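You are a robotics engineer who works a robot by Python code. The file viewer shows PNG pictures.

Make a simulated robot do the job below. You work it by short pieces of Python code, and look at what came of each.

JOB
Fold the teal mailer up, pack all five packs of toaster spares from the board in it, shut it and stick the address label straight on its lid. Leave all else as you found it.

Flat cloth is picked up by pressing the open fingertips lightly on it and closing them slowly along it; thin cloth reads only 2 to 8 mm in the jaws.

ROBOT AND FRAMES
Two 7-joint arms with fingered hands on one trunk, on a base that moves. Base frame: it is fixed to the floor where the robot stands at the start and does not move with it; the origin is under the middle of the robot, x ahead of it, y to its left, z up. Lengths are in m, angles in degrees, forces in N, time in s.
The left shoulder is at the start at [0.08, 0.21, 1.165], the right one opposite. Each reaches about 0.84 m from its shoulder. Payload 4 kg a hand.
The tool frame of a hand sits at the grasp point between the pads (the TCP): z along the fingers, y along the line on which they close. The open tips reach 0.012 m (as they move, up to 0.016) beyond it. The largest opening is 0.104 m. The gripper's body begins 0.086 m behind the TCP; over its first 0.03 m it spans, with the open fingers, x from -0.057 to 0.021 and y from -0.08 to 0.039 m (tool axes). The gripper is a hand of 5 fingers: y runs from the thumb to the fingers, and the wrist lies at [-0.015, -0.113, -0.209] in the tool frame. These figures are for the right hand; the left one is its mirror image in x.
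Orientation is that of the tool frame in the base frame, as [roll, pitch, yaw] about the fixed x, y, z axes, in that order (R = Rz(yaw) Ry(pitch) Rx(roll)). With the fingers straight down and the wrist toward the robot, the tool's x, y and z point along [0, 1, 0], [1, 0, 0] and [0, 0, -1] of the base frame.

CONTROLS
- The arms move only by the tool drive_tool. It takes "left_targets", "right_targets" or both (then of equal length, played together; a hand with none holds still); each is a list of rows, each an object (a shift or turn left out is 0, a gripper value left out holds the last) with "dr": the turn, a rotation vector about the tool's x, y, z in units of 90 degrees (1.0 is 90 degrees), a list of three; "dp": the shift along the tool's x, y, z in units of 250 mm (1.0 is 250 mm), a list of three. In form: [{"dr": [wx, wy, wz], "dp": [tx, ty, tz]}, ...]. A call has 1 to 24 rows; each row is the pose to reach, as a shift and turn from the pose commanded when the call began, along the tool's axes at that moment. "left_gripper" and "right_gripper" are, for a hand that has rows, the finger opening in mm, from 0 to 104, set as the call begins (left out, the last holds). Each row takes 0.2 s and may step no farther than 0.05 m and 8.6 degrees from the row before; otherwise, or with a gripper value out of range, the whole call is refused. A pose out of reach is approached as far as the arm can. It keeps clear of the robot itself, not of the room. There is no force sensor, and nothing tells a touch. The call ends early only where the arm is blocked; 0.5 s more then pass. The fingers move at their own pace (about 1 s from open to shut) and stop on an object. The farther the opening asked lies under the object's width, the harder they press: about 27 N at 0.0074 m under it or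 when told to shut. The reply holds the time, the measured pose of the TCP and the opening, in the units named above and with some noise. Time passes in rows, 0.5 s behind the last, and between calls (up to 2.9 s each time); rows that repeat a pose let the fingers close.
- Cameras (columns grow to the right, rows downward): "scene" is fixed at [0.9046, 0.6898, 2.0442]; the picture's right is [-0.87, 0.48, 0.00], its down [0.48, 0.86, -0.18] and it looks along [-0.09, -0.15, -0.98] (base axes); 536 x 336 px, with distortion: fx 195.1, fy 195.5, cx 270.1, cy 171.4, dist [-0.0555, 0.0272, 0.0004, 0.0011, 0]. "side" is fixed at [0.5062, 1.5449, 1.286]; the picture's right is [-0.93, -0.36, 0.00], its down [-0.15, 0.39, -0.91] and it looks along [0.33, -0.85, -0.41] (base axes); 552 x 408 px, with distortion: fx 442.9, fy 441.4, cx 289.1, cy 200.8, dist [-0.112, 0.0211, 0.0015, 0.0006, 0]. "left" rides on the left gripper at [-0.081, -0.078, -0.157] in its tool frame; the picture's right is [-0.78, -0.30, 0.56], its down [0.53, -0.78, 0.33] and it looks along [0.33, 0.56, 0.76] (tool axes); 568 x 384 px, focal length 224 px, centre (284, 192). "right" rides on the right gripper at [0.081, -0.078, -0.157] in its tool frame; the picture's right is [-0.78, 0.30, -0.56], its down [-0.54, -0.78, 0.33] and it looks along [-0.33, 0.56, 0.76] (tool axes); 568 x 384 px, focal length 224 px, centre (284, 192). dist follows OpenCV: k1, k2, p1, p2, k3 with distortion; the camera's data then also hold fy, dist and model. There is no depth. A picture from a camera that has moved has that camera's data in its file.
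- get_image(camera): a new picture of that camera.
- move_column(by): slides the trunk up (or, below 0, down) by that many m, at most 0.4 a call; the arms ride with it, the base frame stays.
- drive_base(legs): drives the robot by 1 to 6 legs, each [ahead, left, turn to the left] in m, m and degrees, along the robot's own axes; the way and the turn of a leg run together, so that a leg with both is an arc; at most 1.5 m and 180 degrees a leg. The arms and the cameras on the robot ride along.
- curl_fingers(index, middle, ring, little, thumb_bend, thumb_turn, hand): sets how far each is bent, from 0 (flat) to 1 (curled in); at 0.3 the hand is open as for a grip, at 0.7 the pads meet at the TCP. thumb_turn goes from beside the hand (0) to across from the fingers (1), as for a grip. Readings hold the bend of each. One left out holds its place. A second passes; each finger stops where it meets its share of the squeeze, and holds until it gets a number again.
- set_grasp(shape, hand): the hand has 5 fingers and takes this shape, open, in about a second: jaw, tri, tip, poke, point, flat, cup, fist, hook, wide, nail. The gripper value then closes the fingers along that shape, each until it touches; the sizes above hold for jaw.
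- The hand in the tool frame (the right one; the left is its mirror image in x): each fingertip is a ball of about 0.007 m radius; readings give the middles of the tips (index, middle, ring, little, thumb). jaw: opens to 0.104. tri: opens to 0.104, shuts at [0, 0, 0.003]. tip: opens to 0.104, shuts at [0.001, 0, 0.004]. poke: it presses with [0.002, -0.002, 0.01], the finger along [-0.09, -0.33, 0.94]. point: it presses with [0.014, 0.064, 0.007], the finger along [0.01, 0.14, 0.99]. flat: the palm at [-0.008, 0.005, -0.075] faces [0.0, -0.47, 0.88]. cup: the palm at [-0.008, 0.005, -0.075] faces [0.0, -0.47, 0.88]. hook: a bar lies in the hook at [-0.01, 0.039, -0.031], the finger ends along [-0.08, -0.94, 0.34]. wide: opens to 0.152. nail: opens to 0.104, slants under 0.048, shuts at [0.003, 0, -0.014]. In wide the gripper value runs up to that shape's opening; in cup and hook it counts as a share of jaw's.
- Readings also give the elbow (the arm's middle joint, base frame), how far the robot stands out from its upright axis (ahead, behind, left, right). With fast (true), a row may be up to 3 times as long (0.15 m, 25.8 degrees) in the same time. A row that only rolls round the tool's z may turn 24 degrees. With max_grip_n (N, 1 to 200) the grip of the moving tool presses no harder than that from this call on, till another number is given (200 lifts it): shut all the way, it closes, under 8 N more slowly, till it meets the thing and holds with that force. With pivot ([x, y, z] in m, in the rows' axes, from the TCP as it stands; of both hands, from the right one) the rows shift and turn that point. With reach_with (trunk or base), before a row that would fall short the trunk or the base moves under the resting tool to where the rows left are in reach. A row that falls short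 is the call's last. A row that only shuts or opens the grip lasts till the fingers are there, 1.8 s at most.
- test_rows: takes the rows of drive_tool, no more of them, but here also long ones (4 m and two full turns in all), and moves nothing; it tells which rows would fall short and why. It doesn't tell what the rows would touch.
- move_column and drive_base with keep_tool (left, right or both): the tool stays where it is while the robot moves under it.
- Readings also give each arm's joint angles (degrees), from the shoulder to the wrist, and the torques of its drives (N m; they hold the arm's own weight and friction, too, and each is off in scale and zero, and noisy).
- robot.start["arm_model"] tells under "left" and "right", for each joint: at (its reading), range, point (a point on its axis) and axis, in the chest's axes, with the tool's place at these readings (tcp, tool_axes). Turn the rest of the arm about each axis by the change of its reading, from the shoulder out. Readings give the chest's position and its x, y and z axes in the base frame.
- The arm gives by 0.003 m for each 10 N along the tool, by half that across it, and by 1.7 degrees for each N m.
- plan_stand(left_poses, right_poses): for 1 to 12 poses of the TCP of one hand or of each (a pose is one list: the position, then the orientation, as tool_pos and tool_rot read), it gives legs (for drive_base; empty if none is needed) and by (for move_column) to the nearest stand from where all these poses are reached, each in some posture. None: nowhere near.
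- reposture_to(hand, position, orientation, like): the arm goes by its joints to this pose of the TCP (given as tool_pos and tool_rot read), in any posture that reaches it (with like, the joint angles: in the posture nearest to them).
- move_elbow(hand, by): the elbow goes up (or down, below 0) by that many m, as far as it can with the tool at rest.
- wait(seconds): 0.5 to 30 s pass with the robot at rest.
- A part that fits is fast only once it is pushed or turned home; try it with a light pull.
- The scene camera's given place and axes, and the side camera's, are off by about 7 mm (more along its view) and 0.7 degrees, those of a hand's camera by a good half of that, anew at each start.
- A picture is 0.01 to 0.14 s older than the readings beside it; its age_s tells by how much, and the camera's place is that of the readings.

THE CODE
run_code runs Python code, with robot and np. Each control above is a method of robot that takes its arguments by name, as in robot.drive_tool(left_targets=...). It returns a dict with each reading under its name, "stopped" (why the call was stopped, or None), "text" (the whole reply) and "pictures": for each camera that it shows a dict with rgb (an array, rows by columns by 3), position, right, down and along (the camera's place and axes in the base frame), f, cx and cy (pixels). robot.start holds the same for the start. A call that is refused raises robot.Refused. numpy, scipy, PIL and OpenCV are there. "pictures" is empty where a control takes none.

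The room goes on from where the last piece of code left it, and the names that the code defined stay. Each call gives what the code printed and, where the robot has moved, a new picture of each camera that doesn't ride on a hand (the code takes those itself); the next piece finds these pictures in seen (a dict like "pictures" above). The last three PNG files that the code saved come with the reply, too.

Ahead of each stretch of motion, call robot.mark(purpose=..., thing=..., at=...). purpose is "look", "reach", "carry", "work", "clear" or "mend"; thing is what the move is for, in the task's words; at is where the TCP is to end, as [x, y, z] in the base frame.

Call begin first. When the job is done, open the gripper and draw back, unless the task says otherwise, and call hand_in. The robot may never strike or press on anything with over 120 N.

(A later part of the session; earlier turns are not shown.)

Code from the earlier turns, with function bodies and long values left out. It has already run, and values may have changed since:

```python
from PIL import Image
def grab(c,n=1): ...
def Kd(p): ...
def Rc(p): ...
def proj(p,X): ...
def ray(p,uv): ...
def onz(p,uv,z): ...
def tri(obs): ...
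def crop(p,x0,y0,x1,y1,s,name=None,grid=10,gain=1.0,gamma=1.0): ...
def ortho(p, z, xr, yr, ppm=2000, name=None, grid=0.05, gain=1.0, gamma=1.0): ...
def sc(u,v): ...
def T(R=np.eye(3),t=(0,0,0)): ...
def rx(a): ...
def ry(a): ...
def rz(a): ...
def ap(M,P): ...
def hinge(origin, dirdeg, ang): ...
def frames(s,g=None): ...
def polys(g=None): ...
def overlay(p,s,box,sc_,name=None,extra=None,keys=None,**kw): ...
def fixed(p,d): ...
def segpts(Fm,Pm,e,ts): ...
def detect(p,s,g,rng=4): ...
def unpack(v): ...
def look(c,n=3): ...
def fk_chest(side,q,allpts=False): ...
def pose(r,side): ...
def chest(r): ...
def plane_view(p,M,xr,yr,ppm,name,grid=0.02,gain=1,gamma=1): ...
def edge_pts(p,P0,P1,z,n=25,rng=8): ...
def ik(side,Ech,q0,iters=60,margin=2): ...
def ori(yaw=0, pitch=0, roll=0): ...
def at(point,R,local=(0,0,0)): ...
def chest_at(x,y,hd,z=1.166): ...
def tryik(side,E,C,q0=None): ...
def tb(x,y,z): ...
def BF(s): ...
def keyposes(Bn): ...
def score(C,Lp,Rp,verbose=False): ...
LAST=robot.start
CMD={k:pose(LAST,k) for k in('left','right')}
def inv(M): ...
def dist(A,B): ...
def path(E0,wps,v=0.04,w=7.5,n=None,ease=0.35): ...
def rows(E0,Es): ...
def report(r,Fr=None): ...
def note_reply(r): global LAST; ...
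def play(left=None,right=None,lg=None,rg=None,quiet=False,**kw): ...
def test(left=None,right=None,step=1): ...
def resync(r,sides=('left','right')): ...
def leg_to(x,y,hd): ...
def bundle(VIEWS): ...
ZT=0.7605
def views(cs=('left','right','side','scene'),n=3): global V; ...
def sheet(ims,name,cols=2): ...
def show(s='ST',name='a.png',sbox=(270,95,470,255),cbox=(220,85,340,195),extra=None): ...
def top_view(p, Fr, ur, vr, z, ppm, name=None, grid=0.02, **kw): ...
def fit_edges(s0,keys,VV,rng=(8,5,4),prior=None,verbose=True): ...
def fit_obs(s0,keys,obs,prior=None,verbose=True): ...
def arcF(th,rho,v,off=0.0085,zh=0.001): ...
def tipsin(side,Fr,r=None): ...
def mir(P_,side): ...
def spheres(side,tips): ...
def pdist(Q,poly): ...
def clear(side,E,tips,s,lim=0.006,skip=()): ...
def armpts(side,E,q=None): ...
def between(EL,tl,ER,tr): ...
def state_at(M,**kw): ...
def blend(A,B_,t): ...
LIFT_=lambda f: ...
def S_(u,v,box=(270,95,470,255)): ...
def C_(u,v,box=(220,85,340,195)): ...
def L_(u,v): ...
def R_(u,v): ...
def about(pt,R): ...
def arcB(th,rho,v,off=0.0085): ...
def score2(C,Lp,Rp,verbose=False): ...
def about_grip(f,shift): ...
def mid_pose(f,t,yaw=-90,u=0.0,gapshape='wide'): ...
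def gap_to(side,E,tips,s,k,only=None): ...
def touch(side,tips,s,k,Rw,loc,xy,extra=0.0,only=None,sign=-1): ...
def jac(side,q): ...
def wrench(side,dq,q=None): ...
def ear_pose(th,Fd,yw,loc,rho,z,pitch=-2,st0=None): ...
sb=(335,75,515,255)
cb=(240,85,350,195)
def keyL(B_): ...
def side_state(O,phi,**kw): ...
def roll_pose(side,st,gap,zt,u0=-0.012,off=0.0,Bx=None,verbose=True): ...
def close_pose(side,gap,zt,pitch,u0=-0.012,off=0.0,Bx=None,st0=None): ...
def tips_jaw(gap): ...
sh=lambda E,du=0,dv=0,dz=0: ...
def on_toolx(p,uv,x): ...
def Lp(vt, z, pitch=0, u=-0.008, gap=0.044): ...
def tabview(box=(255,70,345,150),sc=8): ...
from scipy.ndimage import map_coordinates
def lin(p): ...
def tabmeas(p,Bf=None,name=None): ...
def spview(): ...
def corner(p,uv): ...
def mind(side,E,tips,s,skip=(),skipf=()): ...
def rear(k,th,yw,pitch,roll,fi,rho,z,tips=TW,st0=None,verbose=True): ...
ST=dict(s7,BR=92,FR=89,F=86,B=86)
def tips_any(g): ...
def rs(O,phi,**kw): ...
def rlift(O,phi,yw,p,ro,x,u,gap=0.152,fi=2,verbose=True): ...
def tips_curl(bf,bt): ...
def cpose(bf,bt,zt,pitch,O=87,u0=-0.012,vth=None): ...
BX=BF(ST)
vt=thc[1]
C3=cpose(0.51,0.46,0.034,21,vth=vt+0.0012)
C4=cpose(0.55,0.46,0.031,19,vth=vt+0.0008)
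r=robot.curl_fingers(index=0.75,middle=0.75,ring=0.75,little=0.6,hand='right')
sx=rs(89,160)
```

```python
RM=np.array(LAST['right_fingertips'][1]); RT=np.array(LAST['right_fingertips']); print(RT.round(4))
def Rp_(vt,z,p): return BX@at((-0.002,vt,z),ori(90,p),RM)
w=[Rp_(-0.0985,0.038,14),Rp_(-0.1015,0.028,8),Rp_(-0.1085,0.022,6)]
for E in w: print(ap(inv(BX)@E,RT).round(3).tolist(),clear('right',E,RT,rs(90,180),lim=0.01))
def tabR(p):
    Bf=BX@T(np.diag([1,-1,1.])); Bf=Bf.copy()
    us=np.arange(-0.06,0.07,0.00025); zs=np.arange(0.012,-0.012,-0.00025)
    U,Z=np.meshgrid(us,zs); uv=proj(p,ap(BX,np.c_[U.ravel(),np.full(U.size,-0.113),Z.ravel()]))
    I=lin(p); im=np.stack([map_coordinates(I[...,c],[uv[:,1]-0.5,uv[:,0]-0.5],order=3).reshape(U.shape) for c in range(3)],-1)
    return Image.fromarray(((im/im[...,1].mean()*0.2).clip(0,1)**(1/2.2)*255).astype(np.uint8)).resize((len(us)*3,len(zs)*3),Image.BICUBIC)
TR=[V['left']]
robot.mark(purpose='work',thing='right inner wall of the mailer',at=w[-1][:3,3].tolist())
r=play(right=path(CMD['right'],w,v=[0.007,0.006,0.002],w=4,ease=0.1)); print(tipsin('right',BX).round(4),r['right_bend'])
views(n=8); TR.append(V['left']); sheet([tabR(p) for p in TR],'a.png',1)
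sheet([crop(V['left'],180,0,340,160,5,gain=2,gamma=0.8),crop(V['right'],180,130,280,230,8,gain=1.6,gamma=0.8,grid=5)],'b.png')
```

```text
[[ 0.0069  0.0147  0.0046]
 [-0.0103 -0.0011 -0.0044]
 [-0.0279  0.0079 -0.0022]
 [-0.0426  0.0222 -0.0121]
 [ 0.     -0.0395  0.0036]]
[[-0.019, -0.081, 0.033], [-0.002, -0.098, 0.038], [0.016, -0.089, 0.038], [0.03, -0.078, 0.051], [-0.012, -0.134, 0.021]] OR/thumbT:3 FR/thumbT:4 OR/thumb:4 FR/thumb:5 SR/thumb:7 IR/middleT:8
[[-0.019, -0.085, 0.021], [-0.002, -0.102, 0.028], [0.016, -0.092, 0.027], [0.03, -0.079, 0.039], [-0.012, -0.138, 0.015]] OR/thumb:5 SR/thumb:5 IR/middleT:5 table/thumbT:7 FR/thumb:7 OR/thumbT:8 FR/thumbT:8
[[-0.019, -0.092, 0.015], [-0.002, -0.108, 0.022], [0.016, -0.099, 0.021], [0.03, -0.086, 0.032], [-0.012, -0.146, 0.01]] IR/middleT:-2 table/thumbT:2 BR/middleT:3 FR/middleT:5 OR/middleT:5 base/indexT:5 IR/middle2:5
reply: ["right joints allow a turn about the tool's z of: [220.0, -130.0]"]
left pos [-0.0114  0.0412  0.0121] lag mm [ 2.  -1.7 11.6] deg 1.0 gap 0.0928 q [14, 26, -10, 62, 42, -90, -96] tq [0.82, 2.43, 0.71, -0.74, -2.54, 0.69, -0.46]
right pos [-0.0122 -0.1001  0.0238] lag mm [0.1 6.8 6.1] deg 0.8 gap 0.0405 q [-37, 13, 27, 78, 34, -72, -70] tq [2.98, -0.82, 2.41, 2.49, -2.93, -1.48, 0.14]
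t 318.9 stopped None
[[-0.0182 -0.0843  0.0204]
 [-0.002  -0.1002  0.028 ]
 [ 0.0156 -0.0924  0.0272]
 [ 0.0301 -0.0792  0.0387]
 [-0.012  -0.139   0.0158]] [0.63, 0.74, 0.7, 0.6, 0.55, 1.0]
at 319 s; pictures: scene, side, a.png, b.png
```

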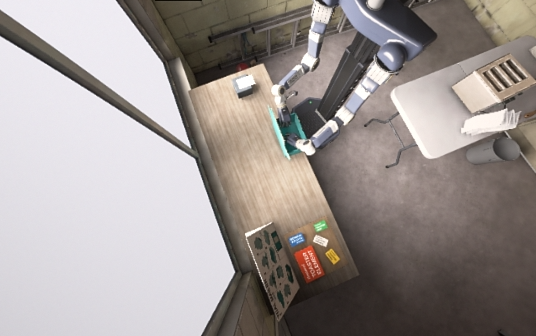

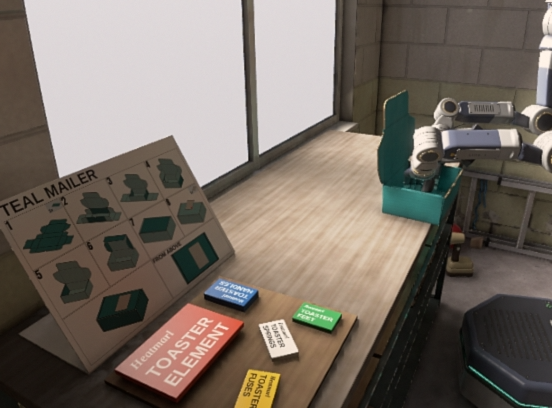

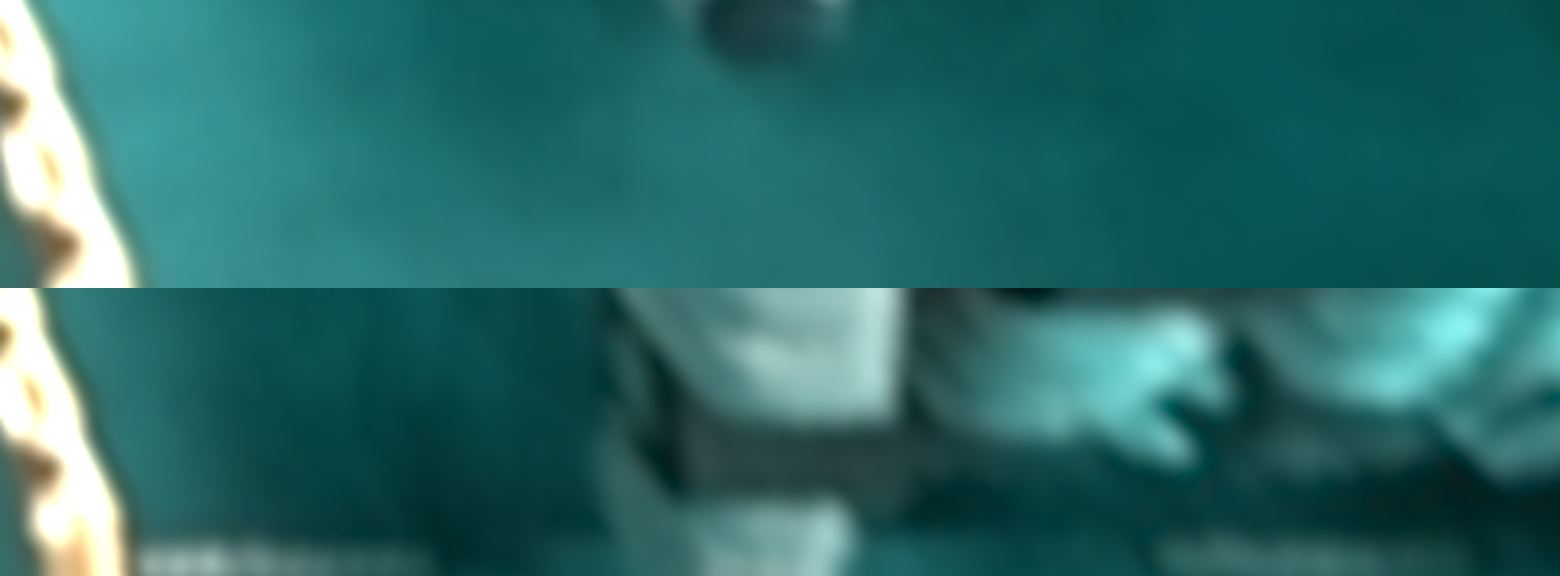

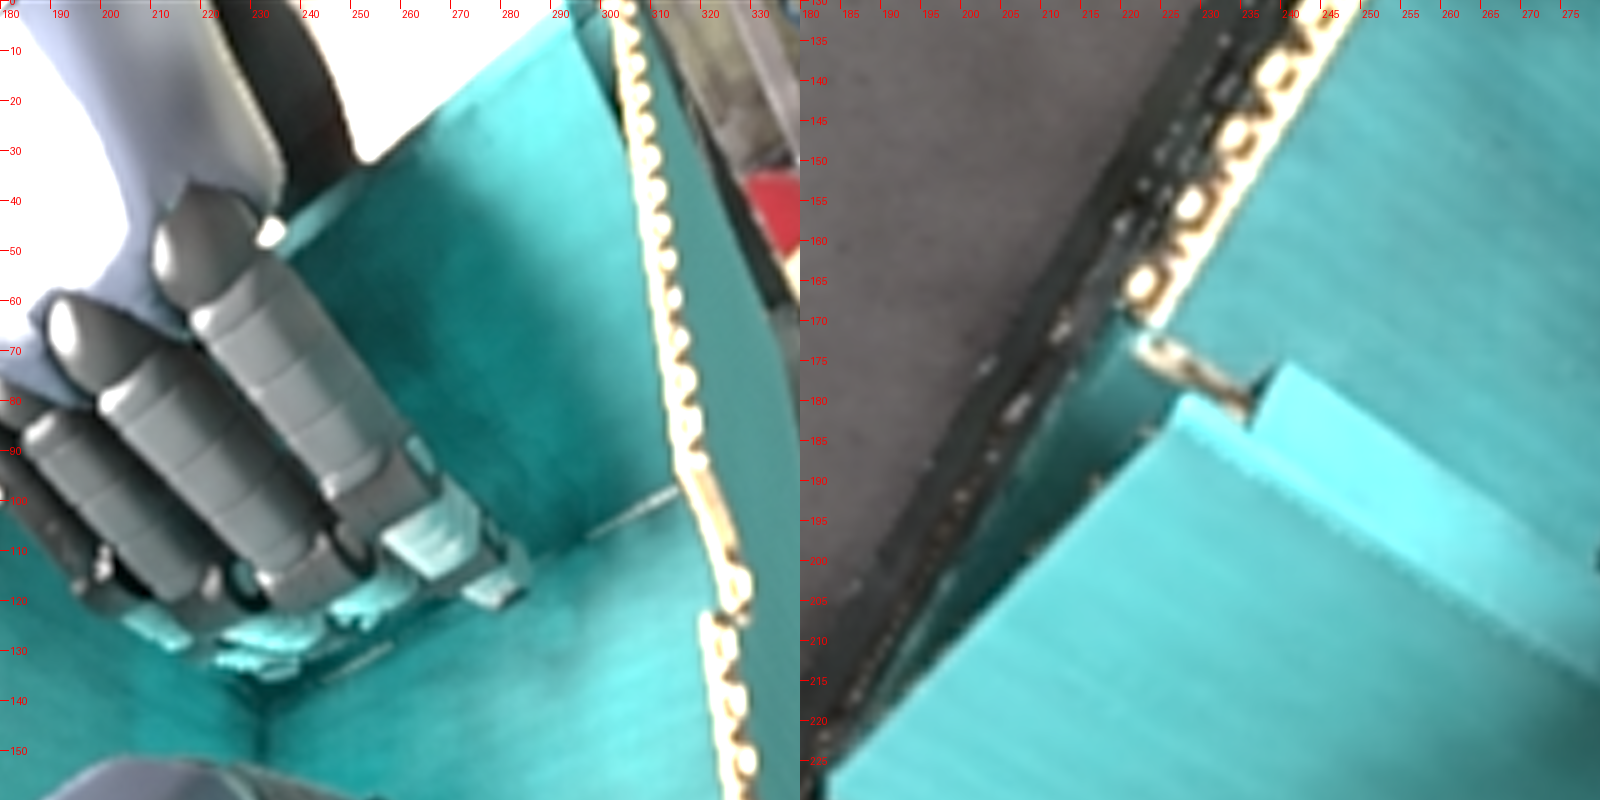

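```python
import inspect
views()
sheet([crop(V['left'],0,0,568,384,1.5,grid=40),crop(V['right'],0,0,568,384,1.5,grid=40),crop(V['side'],335,75,515,255,4.2,grid=20),crop(V['scene'],240,85,350,195,7,grid=20)],'a.png')
crop(V['left'],200,40,380,200,6,'b.png',grid=20,gain=1.3)
report(LAST,BX); print(tipsin('right',BX).round(4)); print(tipsin('left',BX).round(4))
```

```text
left pos [-0.0114  0.0412  0.0121] lag mm [ 2.  -1.7 11.6] deg 1.0 gap 0.0928 q [14, 26, -10, 62, 42, -90, -96] tq [0.82, 2.43, 0.71, -0.74, -2.54, 0.69, -0.46]
right pos [-0.0122 -0.1001  0.0238] lag mm [0.1 6.8 6.1] deg 0.8 gap 0.0405 q [-37, 13, 27, 78, 34, -72, -70] tq [2.98, -0.82, 2.41, 2.49, -2.93, -1.48, 0.14]
t 318.9 stopped None
[[-0.0182 -0.0843  0.0204]
 [-0.002  -0.1002  0.028 ]
 [ 0.0156 -0.0924  0.0272]
 [ 0.0301 -0.0792  0.0387]
 [-0.012  -0.139   0.0158]]
[[-0.0008 -0.013   0.0087]
 [ 0.0153 -0.011   0.0097]
 [ 0.0318 -0.0026  0.013 ]
 [ 0.0436  0.0037  0.0303]
 [-0.0261  0.092   0.0093]]
at 319 s; pictures: a.png, b.png
```

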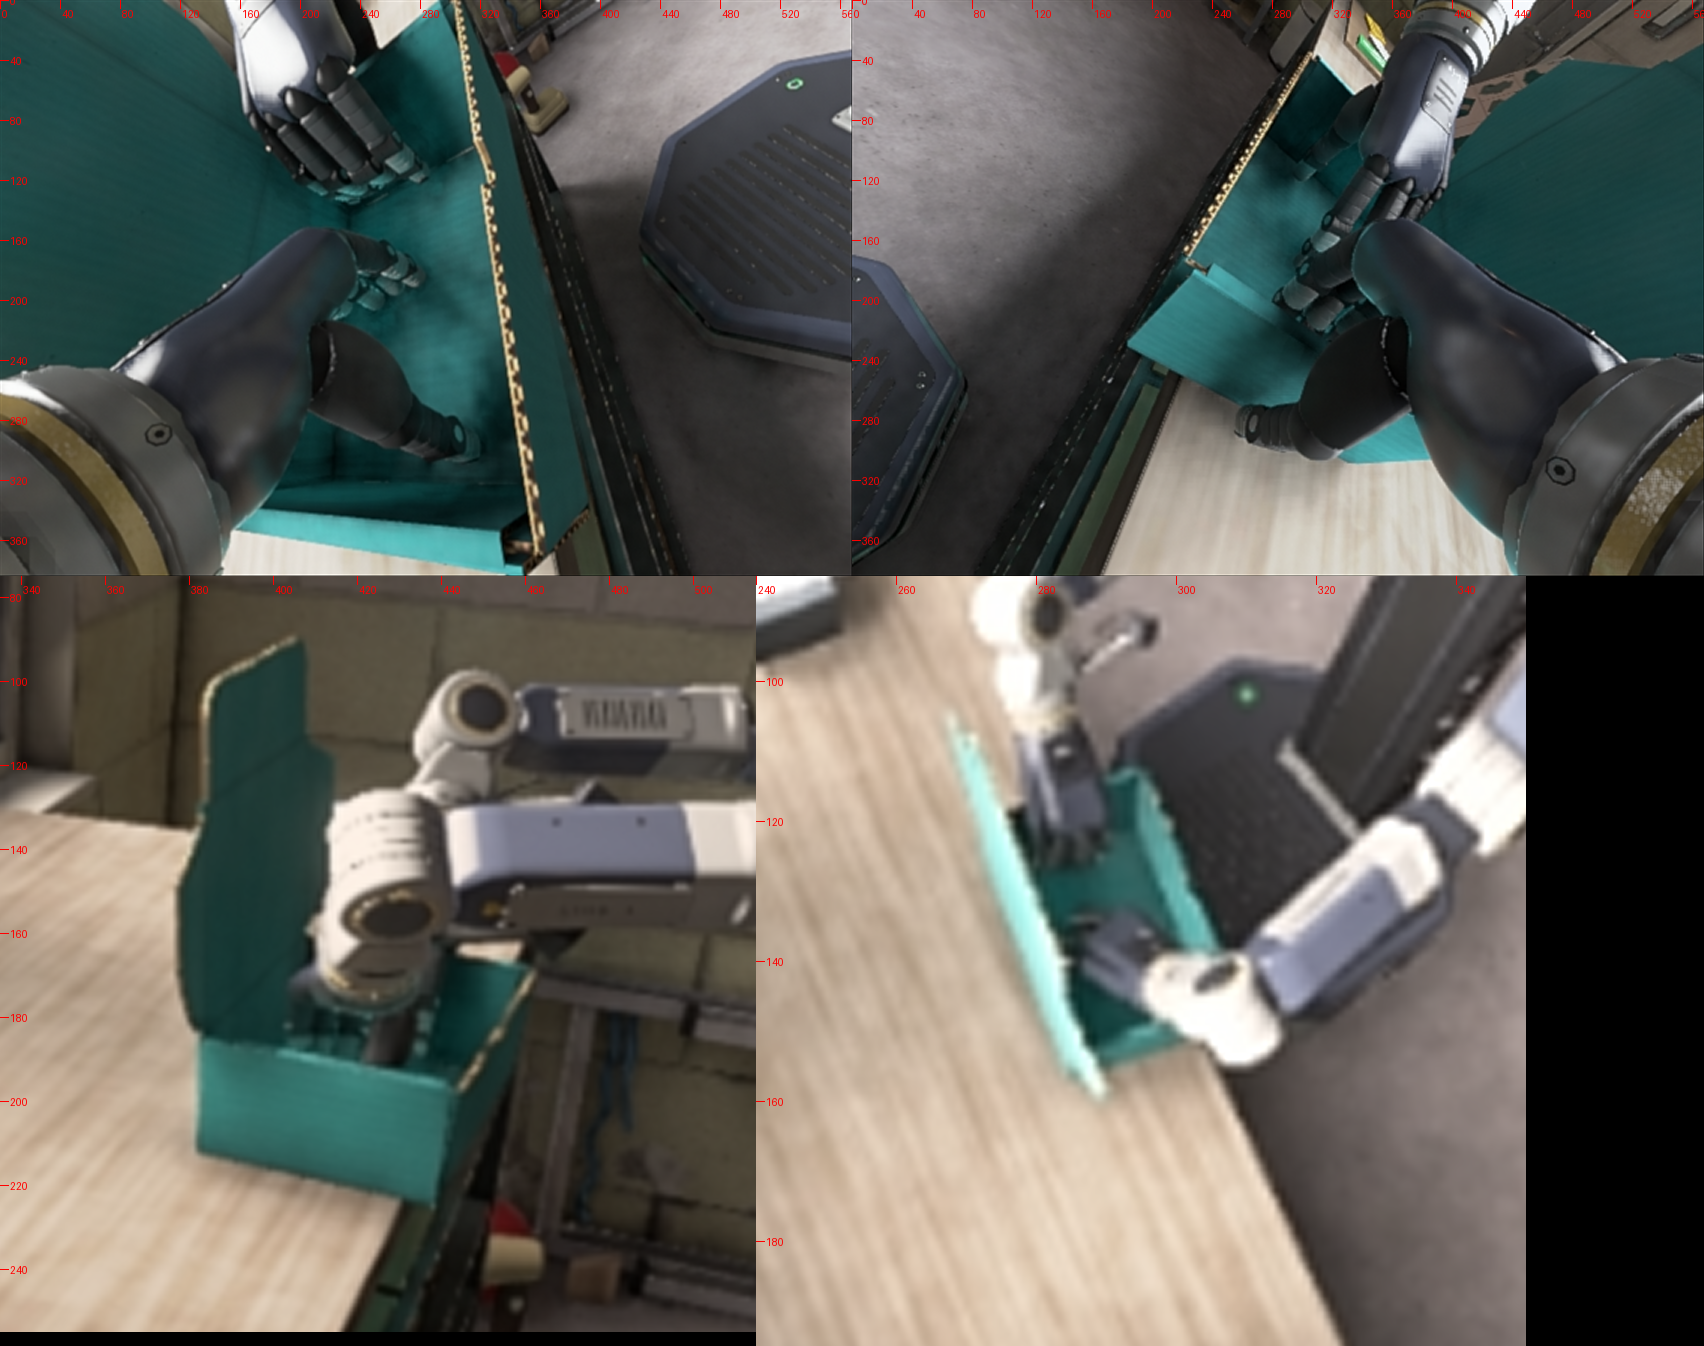

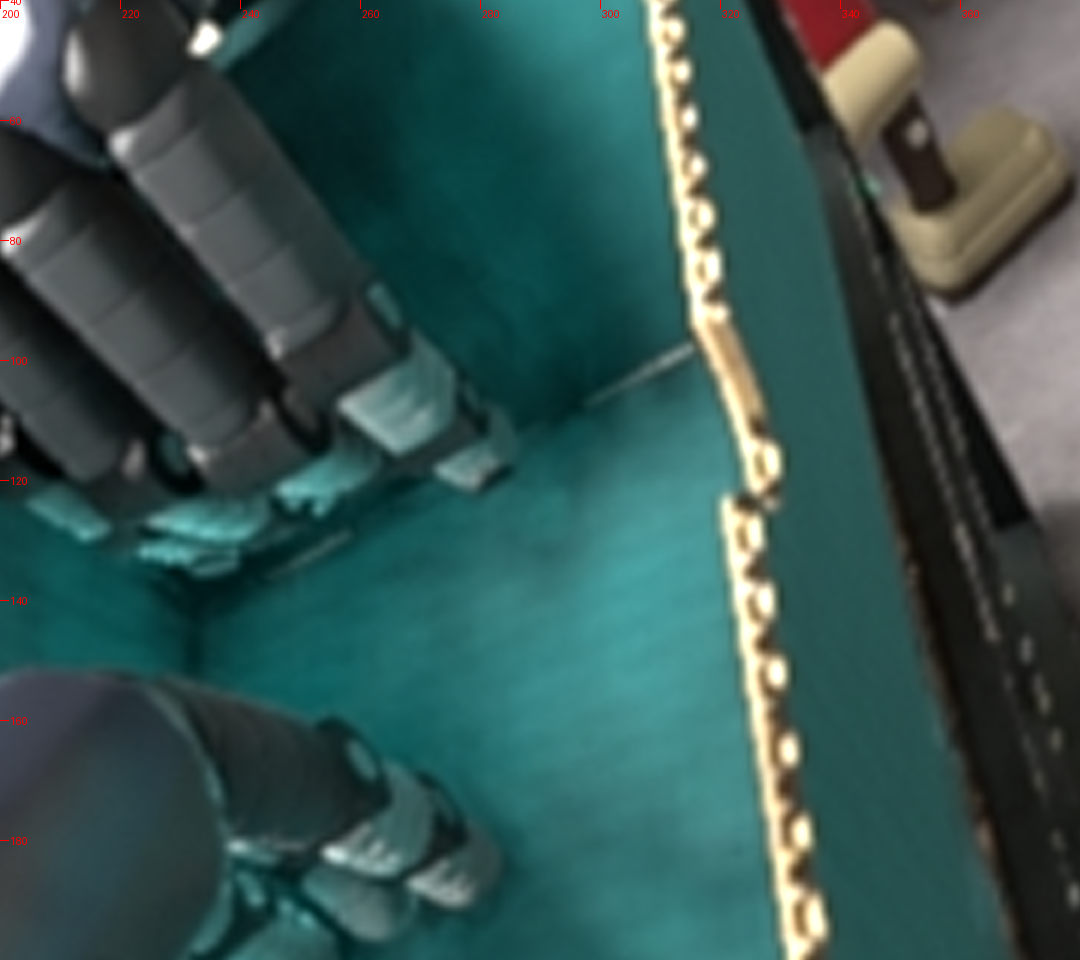

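```python
E=Rp_(-0.1045,0.033,6)
robot.mark(purpose='mend',thing='teal mailer (right inner wall)',at=E[:3,3].tolist())
r=play(right=path(CMD['right'],[E],v=0.004))
print(tipsin('right',BX).round(4))
views(('left','right'))
sheet([crop(V['left'],200,40,380,200,4.5,grid=20,gain=1.3),crop(V['right'],170,140,350,300,4.5,grid=20,gain=1.1)],'a.png')
```

```text
reply: ["right joints allow a turn about the tool's z of: [220.0, -130.0]"]
left pos [-0.0115  0.0413  0.0121] lag mm [ 1.8 -1.6 11.6] deg 0.9 gap 0.0945 q [14, 26, -10, 62, 42, -90, -96] tq [0.65, 2.16, 0.71, -0.52, -2.28, 0.87, -0.45]
right pos [-0.0126 -0.1005  0.0274] lag mm [-0.3  2.4 -1.3] deg 0.5 gap 0.0405 q [-37, 14, 27, 79, 34, -73, -69] tq [1.39, 5.95, 1.33, 7.16, -0.42, -0.53, 0.24]
t 320.2 stopped None
[[-0.0186 -0.0847  0.0239]
 [-0.0025 -0.1019  0.0314]
 [ 0.0152 -0.0927  0.0305]
 [ 0.0298 -0.0794  0.0419]
 [-0.0123 -0.1394  0.0196]]
at 320 s; pictures: scene, side, a.png
```

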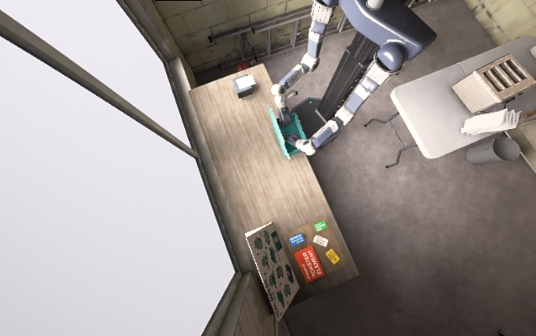

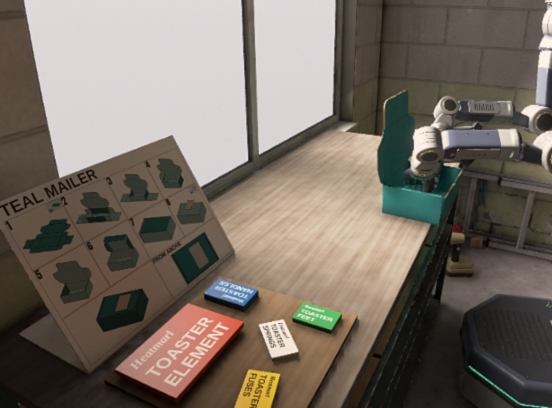

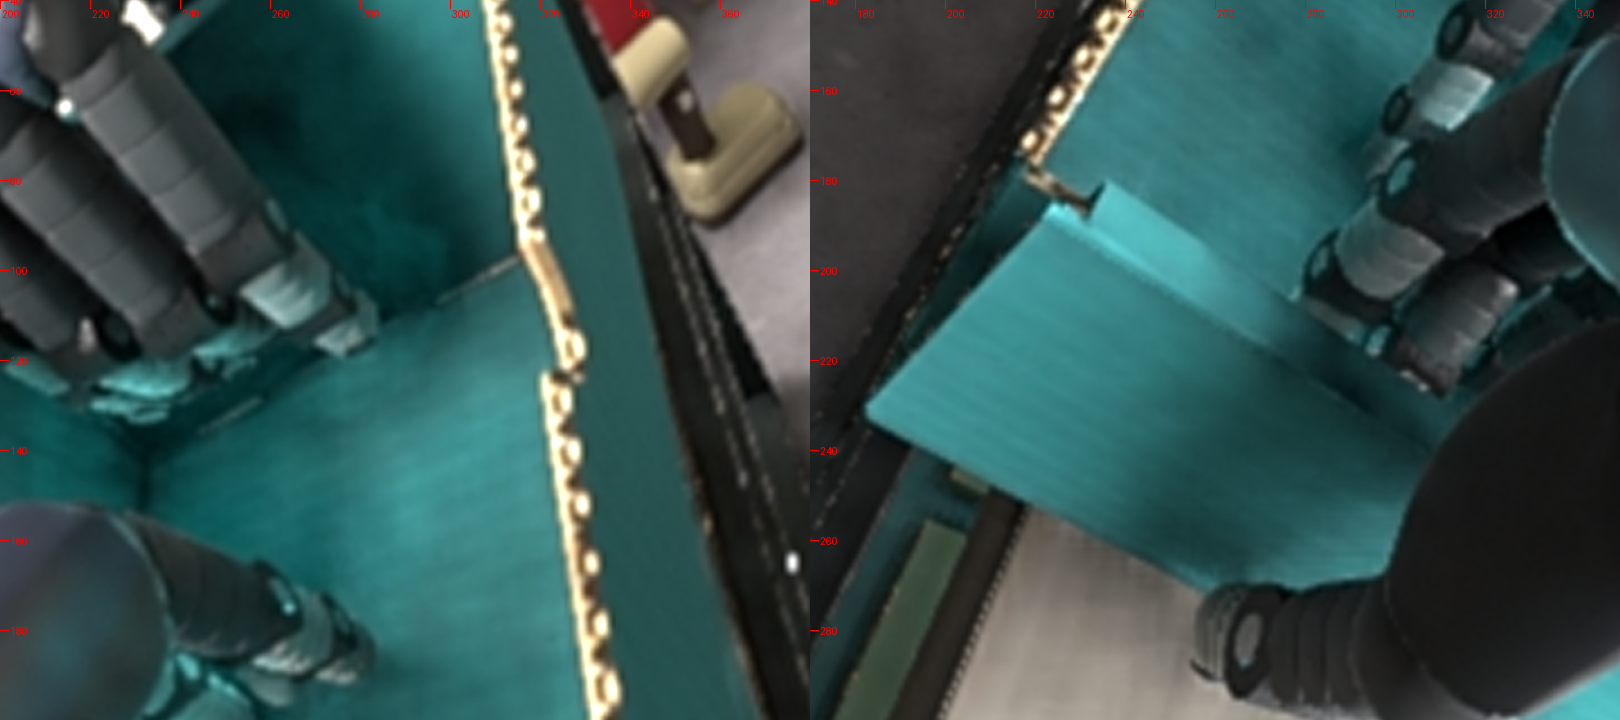

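```python
s=dict(ST,OR=89,SR=90,IR=80)
views()
sheet([overlay(V['left'],s,(180,0,380,200),4.2,grid=20,gain=1.4),overlay(V['right'],s,(160,130,360,330),4.2,grid=20,gain=1.1)],'a.png')
sheet([overlay(V['left'],s,(150,200,410,384),3.2,grid=20,gain=1.4),overlay(V['right'],s,(220,0,420,184),3.2,grid=20,gain=1.1)],'b.png')
```

```text
at 320 s; pictures: a.png, b.png
```

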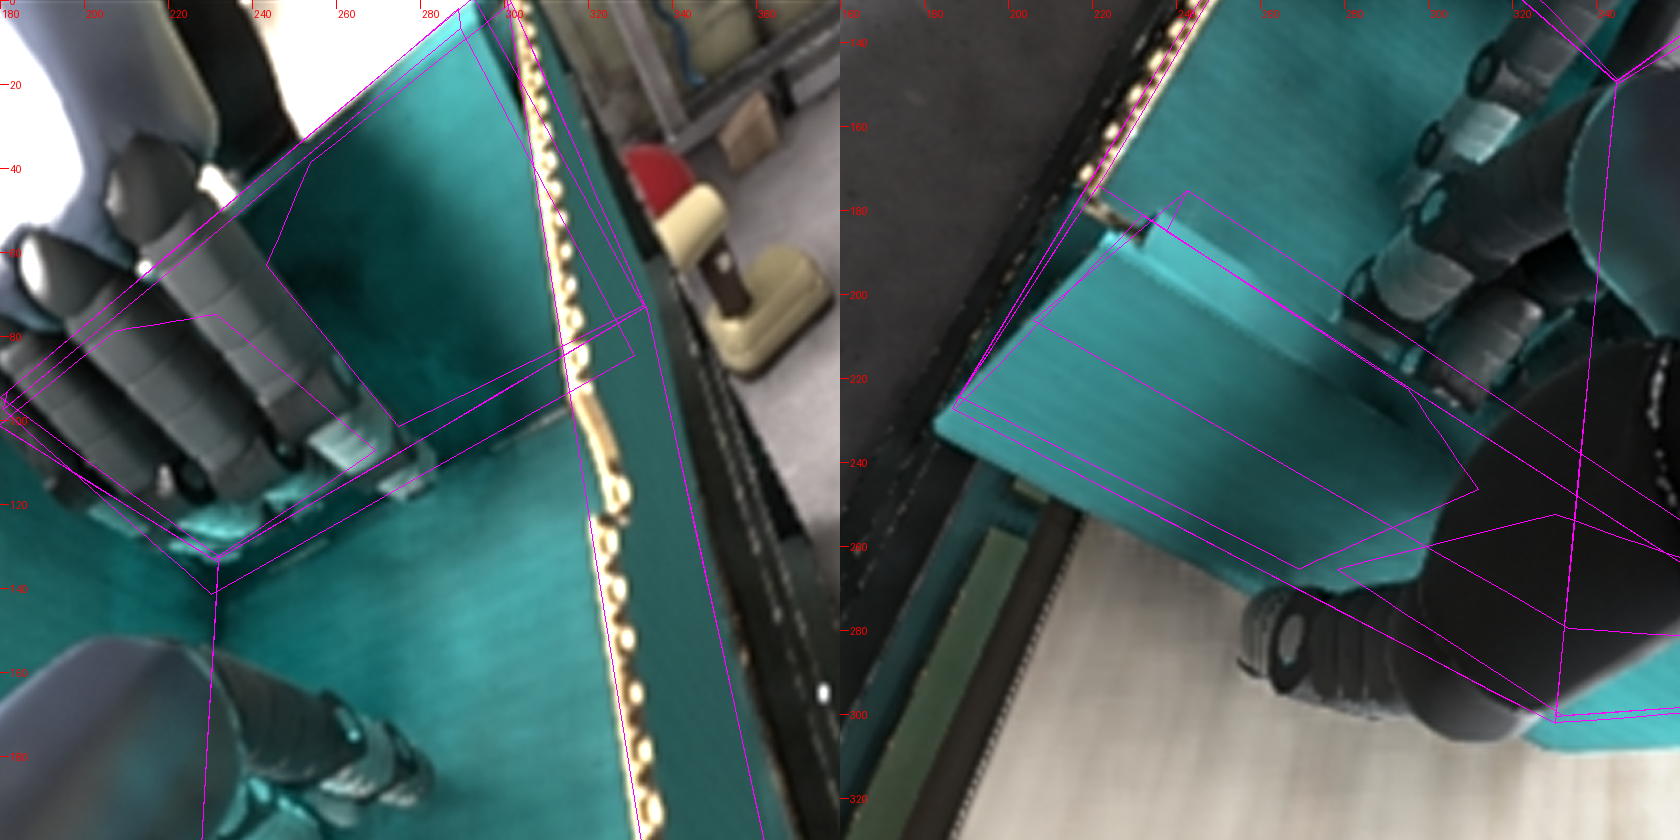

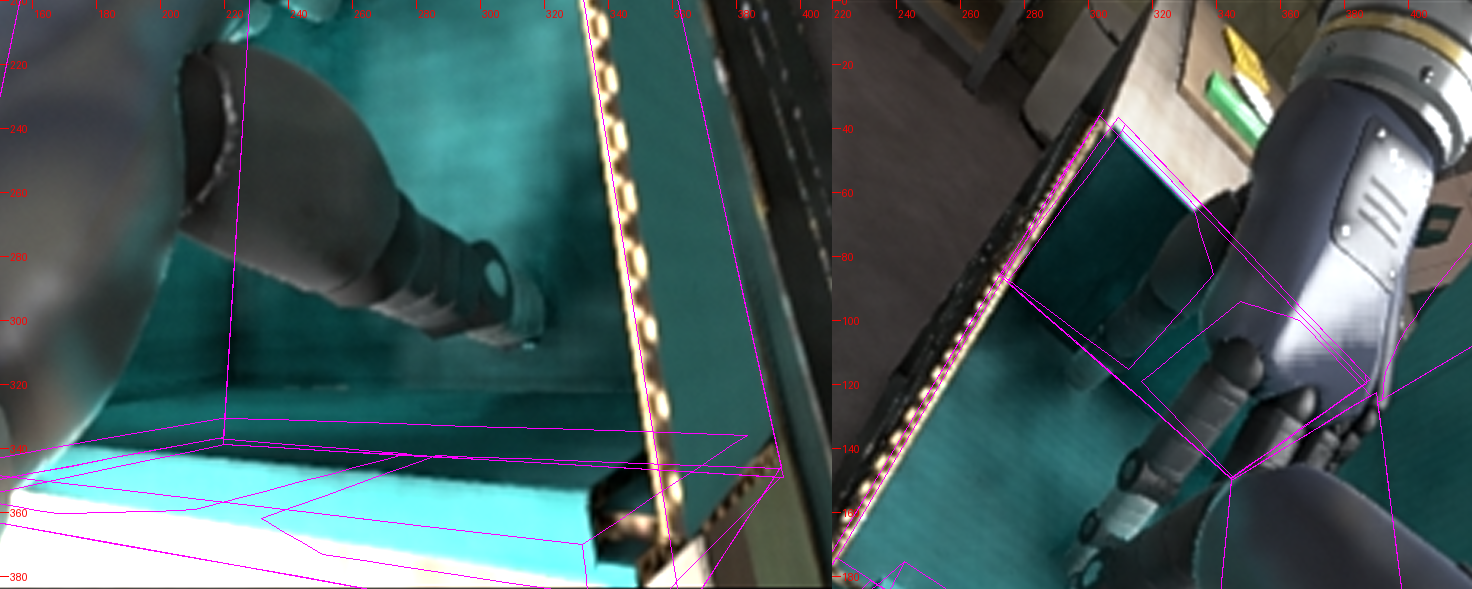

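```python
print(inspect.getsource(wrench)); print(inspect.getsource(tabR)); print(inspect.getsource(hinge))
print(LAST['text'])
V['right']=look('right',8); V['left']=look('left',8)
sheet([crop(V['right'],205,160,275,230,12,grid=10,gain=1.1),crop(V['left'],255,0,325,70,12,grid=10,gain=1.1),crop(V['left'],215,95,285,165,12,grid=10,gain=2.2),crop(V['left'],265,65,335,135,12,grid=10,gain=2.0)],'a.png')
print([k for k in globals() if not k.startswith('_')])
```

```text
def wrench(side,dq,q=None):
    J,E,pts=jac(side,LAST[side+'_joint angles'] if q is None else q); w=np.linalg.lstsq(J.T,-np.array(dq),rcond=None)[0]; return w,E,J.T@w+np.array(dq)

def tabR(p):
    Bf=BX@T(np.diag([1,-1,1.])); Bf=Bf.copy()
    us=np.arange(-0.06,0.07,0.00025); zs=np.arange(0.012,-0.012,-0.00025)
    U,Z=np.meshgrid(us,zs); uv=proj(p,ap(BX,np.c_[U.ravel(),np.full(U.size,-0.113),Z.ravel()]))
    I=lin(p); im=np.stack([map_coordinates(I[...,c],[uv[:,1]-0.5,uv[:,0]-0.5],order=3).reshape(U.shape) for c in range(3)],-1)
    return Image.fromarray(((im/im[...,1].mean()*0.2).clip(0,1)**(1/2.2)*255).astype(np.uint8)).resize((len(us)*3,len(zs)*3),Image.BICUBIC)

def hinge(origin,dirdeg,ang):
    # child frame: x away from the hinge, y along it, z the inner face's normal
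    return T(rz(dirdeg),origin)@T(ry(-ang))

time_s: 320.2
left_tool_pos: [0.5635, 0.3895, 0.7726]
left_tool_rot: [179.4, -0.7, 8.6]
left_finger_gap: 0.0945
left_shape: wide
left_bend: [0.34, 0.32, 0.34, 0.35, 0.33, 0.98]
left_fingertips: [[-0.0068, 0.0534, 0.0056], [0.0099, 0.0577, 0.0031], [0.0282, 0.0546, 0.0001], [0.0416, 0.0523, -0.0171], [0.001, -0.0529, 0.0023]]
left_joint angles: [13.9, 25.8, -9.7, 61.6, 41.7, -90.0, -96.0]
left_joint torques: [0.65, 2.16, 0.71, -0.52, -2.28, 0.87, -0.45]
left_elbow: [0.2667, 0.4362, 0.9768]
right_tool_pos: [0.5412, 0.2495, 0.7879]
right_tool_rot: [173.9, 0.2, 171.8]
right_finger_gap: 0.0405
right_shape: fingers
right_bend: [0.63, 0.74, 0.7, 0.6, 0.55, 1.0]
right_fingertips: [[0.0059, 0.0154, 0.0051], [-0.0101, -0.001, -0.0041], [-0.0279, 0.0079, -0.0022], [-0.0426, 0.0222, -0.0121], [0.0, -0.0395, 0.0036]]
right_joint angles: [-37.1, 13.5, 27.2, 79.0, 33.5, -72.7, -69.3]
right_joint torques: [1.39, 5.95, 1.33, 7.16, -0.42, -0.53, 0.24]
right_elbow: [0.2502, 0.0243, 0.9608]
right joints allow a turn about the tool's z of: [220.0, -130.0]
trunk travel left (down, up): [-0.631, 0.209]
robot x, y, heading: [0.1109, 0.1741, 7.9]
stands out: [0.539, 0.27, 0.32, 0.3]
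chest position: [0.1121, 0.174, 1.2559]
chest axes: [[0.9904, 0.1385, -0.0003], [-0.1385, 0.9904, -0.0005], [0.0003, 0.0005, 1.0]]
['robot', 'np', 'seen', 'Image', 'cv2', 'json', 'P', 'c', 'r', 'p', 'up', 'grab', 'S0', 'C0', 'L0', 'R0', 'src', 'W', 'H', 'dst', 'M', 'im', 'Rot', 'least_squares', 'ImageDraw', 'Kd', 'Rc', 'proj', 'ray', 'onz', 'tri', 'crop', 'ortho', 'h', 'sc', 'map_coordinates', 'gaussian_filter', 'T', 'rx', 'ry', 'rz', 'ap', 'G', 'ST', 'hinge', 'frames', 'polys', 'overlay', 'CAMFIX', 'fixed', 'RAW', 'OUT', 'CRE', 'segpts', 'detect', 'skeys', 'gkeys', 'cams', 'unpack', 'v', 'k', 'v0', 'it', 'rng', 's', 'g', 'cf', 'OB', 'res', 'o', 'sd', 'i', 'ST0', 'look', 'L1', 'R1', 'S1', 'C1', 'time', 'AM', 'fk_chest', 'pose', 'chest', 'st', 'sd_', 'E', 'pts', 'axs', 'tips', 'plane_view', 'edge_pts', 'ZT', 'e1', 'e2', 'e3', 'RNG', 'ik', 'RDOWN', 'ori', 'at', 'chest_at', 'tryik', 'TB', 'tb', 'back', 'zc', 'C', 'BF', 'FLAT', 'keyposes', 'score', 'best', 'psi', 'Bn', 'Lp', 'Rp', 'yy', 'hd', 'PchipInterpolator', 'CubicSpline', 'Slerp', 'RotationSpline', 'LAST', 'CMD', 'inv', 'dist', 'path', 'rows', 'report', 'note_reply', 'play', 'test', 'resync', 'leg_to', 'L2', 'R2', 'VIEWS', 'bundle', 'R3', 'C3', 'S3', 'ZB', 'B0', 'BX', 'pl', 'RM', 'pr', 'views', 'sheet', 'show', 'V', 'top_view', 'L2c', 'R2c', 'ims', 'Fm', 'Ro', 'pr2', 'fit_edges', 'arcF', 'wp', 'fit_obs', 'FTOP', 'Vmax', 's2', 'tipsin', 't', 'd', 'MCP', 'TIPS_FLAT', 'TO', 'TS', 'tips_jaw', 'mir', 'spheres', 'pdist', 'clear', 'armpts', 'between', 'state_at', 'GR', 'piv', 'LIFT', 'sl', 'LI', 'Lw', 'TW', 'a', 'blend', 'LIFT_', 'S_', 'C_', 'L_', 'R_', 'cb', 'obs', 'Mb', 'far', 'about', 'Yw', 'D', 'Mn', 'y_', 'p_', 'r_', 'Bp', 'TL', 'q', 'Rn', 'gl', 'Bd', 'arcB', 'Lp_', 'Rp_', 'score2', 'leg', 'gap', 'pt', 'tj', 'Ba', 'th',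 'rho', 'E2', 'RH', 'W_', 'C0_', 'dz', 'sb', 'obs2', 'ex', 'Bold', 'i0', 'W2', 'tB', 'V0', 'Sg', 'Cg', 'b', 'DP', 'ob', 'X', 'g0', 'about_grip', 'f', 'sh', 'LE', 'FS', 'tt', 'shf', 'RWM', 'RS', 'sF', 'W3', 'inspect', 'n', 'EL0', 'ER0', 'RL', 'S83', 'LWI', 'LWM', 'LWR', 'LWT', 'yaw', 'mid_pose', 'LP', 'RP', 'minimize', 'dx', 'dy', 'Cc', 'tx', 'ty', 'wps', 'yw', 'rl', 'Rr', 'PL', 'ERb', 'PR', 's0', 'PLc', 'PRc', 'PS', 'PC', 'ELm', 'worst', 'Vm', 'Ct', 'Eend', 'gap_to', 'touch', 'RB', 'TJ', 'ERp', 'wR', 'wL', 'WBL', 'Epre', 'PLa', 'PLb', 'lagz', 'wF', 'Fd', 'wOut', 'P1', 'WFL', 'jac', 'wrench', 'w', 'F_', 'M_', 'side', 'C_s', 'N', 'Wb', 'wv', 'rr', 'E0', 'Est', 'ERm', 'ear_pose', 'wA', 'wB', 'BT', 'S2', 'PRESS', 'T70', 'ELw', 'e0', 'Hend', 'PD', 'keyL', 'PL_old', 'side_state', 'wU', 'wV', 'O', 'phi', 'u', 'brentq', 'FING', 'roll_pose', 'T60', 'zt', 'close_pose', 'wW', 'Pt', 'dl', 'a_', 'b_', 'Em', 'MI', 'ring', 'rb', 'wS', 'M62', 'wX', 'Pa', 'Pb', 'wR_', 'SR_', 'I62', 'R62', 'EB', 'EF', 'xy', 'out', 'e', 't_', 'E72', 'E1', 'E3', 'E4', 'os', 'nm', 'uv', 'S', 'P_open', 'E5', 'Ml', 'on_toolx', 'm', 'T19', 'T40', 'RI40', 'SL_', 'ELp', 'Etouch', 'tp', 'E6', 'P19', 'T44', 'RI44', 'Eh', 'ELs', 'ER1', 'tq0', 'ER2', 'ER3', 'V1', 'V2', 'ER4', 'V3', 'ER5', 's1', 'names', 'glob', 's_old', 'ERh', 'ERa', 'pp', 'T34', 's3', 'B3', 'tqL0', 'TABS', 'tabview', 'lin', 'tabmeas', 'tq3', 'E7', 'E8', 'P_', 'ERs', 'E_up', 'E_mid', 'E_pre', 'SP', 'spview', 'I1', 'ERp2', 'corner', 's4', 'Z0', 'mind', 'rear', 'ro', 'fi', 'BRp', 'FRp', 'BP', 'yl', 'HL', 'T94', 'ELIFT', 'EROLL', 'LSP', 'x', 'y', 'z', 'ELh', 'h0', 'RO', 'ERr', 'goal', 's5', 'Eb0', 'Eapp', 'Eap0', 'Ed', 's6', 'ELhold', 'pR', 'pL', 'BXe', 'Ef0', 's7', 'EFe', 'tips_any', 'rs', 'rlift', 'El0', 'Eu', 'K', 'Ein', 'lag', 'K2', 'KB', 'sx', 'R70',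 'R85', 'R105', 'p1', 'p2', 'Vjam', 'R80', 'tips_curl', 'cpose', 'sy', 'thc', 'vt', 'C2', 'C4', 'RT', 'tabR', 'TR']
at 320 s; pictures: a.png
```

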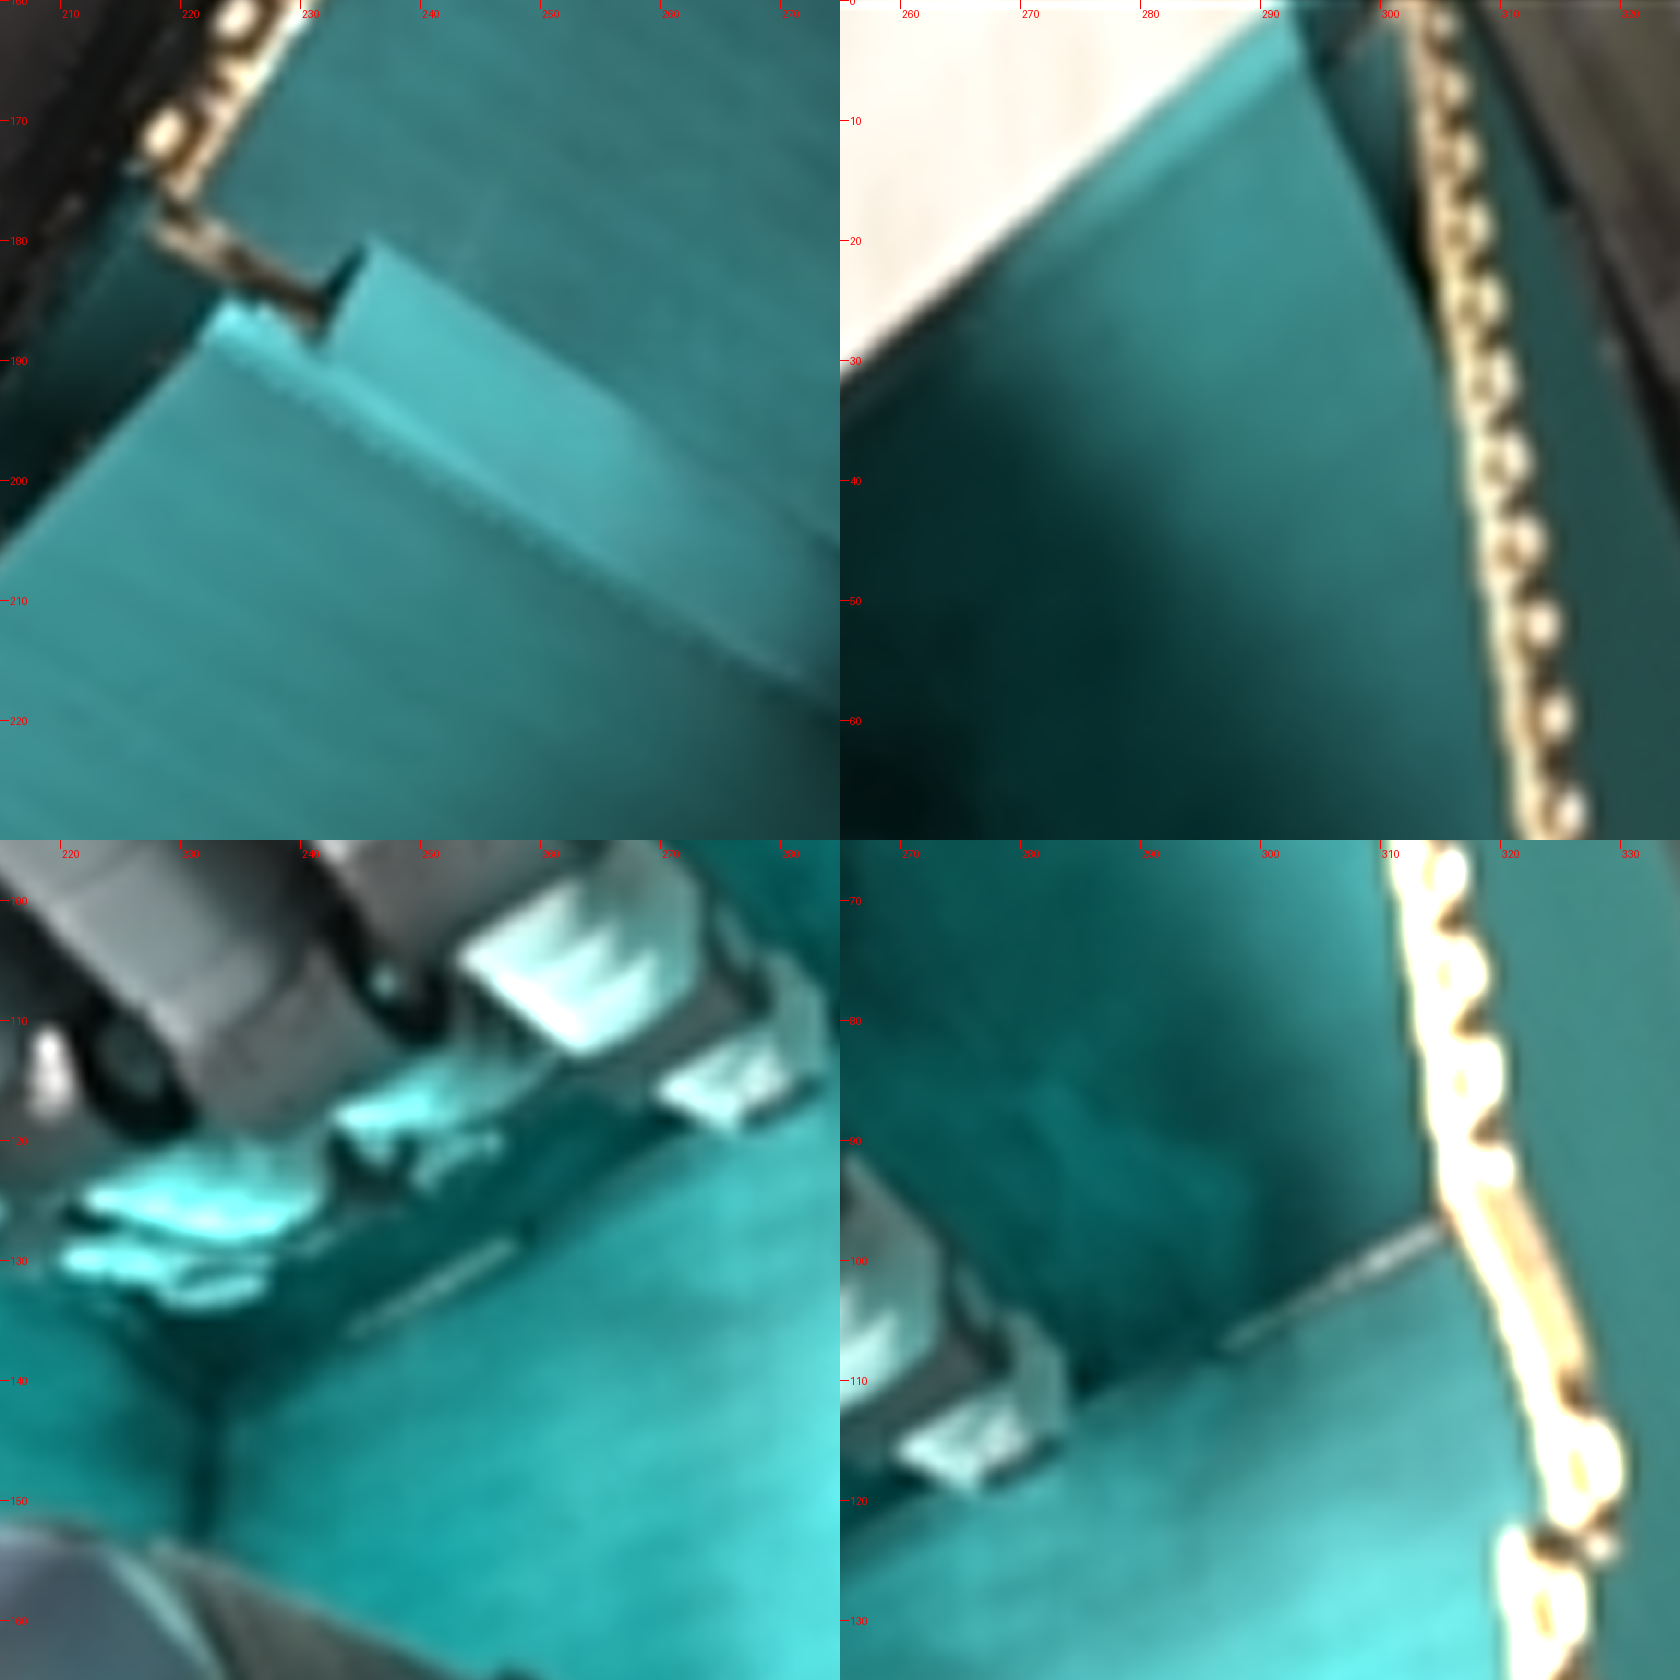

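```python
t1=np.array([2.98,-0.82,2.41,2.49,-2.93,-1.48,0.14]); t2=np.array([1.39,5.95,1.33,7.16,-0.42,-0.53,0.24])
w,E,res_=wrench('right',t1-t2); Rb=BX[:3,:3]
print('F',(Rb.T@w[:3]).round(1),'M',(Rb.T@w[3:]).round(2),res_.round(2))
Fv=Rb.T@w[:3]; Mv=Rb.T@w[3:]; r0=np.cross(Fv,Mv)/(Fv@Fv); print('line through',(ap(inv(BX),E[:3,3])[0]+r0).round(3),'dir',(Fv/np.linalg.norm(Fv)).round(2))
s=dict(ST,OR=89,SR=100,IR=68)
tp=np.array(LAST['right_fingertips'])
print(clear('right',pose(LAST,'right'),tp,s,0.012))
# tab position on the floor
for uv in [(245,135.5),(257.5,128.7),(297.5,106.8),(315,97.5)]:
    print(uv,[ap(inv(BX),onz(V['left'],uv,ZT+z))[0].round(4) for z in (0.003,0.0045)])
for uv in [(233,141),(232,150),(225,315),(240,321),(256,320.5),(330,322)]:
    print(uv,ap(inv(BX),onz(V['left'],uv,ZT+0.003))[0].round(4))
for uv in [(182,232),(217,252),(255,271)]:
    print('R',uv,ap(inv(BX),onz(V['right'],uv,ZT+0.001))[0].round(4))
for uv in [(223,188),(236,180),(232,189),(275,206),(275,221)]:
    print('R',uv,[ap(inv(BX),onz(V['right'],uv,ZT+z))[0].round(4) for z in (0.080,0.083)])
print(ap(inv(BX),V['right']['position']),ap(inv(BX),V['left']['position']),BX[:3,3])
```

```text
F [-1.8  4.3 12.3] M [ 0.28 -0.41 -0.23] [ 0.08 -0.01 -0.1  -0.    0.02  0.01  0.02]
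line through [ 0.01  -0.084  0.027] dir [-0.13  0.33  0.94]
IR/middleT:-6 SR/thumb:2 OR/thumb:2 IR/middle2:3 IR/ringT:3 FR/thumb:7 OR/thumbT:8
(245, 135.5) [array([ 0.05  , -0.1025,  0.003 ]), array([ 0.0485, -0.1008,  0.0045])]
(257.5, 128.7) [array([ 0.0287, -0.1023,  0.003 ]), array([ 0.0274, -0.1005,  0.0045])]
(297.5, 106.8) [array([-0.0301, -0.1017,  0.003 ]), array([-0.0309, -0.0999,  0.0045])]
(315, 97.5) [array([-0.0521, -0.1011,  0.003 ]), array([-0.0527, -0.0993,  0.0045])]
(233, 141) [ 0.0721 -0.1046  0.003 ]
(232, 150) [ 0.073  -0.0902  0.003 ]
(225, 315) [0.0694 0.1021 0.003 ]
(240, 321) [0.0496 0.1071 0.003 ]
(256, 320.5) [0.0307 0.1067 0.003 ]
(330, 322) [-0.0376  0.1076  0.003 ]
R (182, 232) [-0.0776 -0.1263  0.001 ]
R (217, 252) [-0.0474 -0.1278  0.001 ]
R (255, 271) [-0.0112 -0.1276  0.001 ]
R (223, 188) [array([-0.0781, -0.1284,  0.08  ]), array([-0.0785, -0.1304,  0.083 ])]
R (236, 180) [array([-0.0743, -0.1199,  0.08  ]), array([-0.0748, -0.1222,  0.083 ])]
R (232, 189) [array([-0.074, -0.126,  0.08 ]), array([-0.0745, -0.1282,  0.083 ])]
R (275, 206) [array([-0.0486, -0.1202,  0.08  ]), array([-0.05  , -0.1225,  0.083 ])]
R (275, 221) [array([-0.0458, -0.1287,  0.08  ]), array([-0.0473, -0.1308,  0.083 ])]
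[[-0.0909 -0.1924  0.1725]] [[-0.115   0.0916  0.1696]] [0.5687 0.347  0.7605]
at 320 s; pictures: none, as the robot has not moved
```

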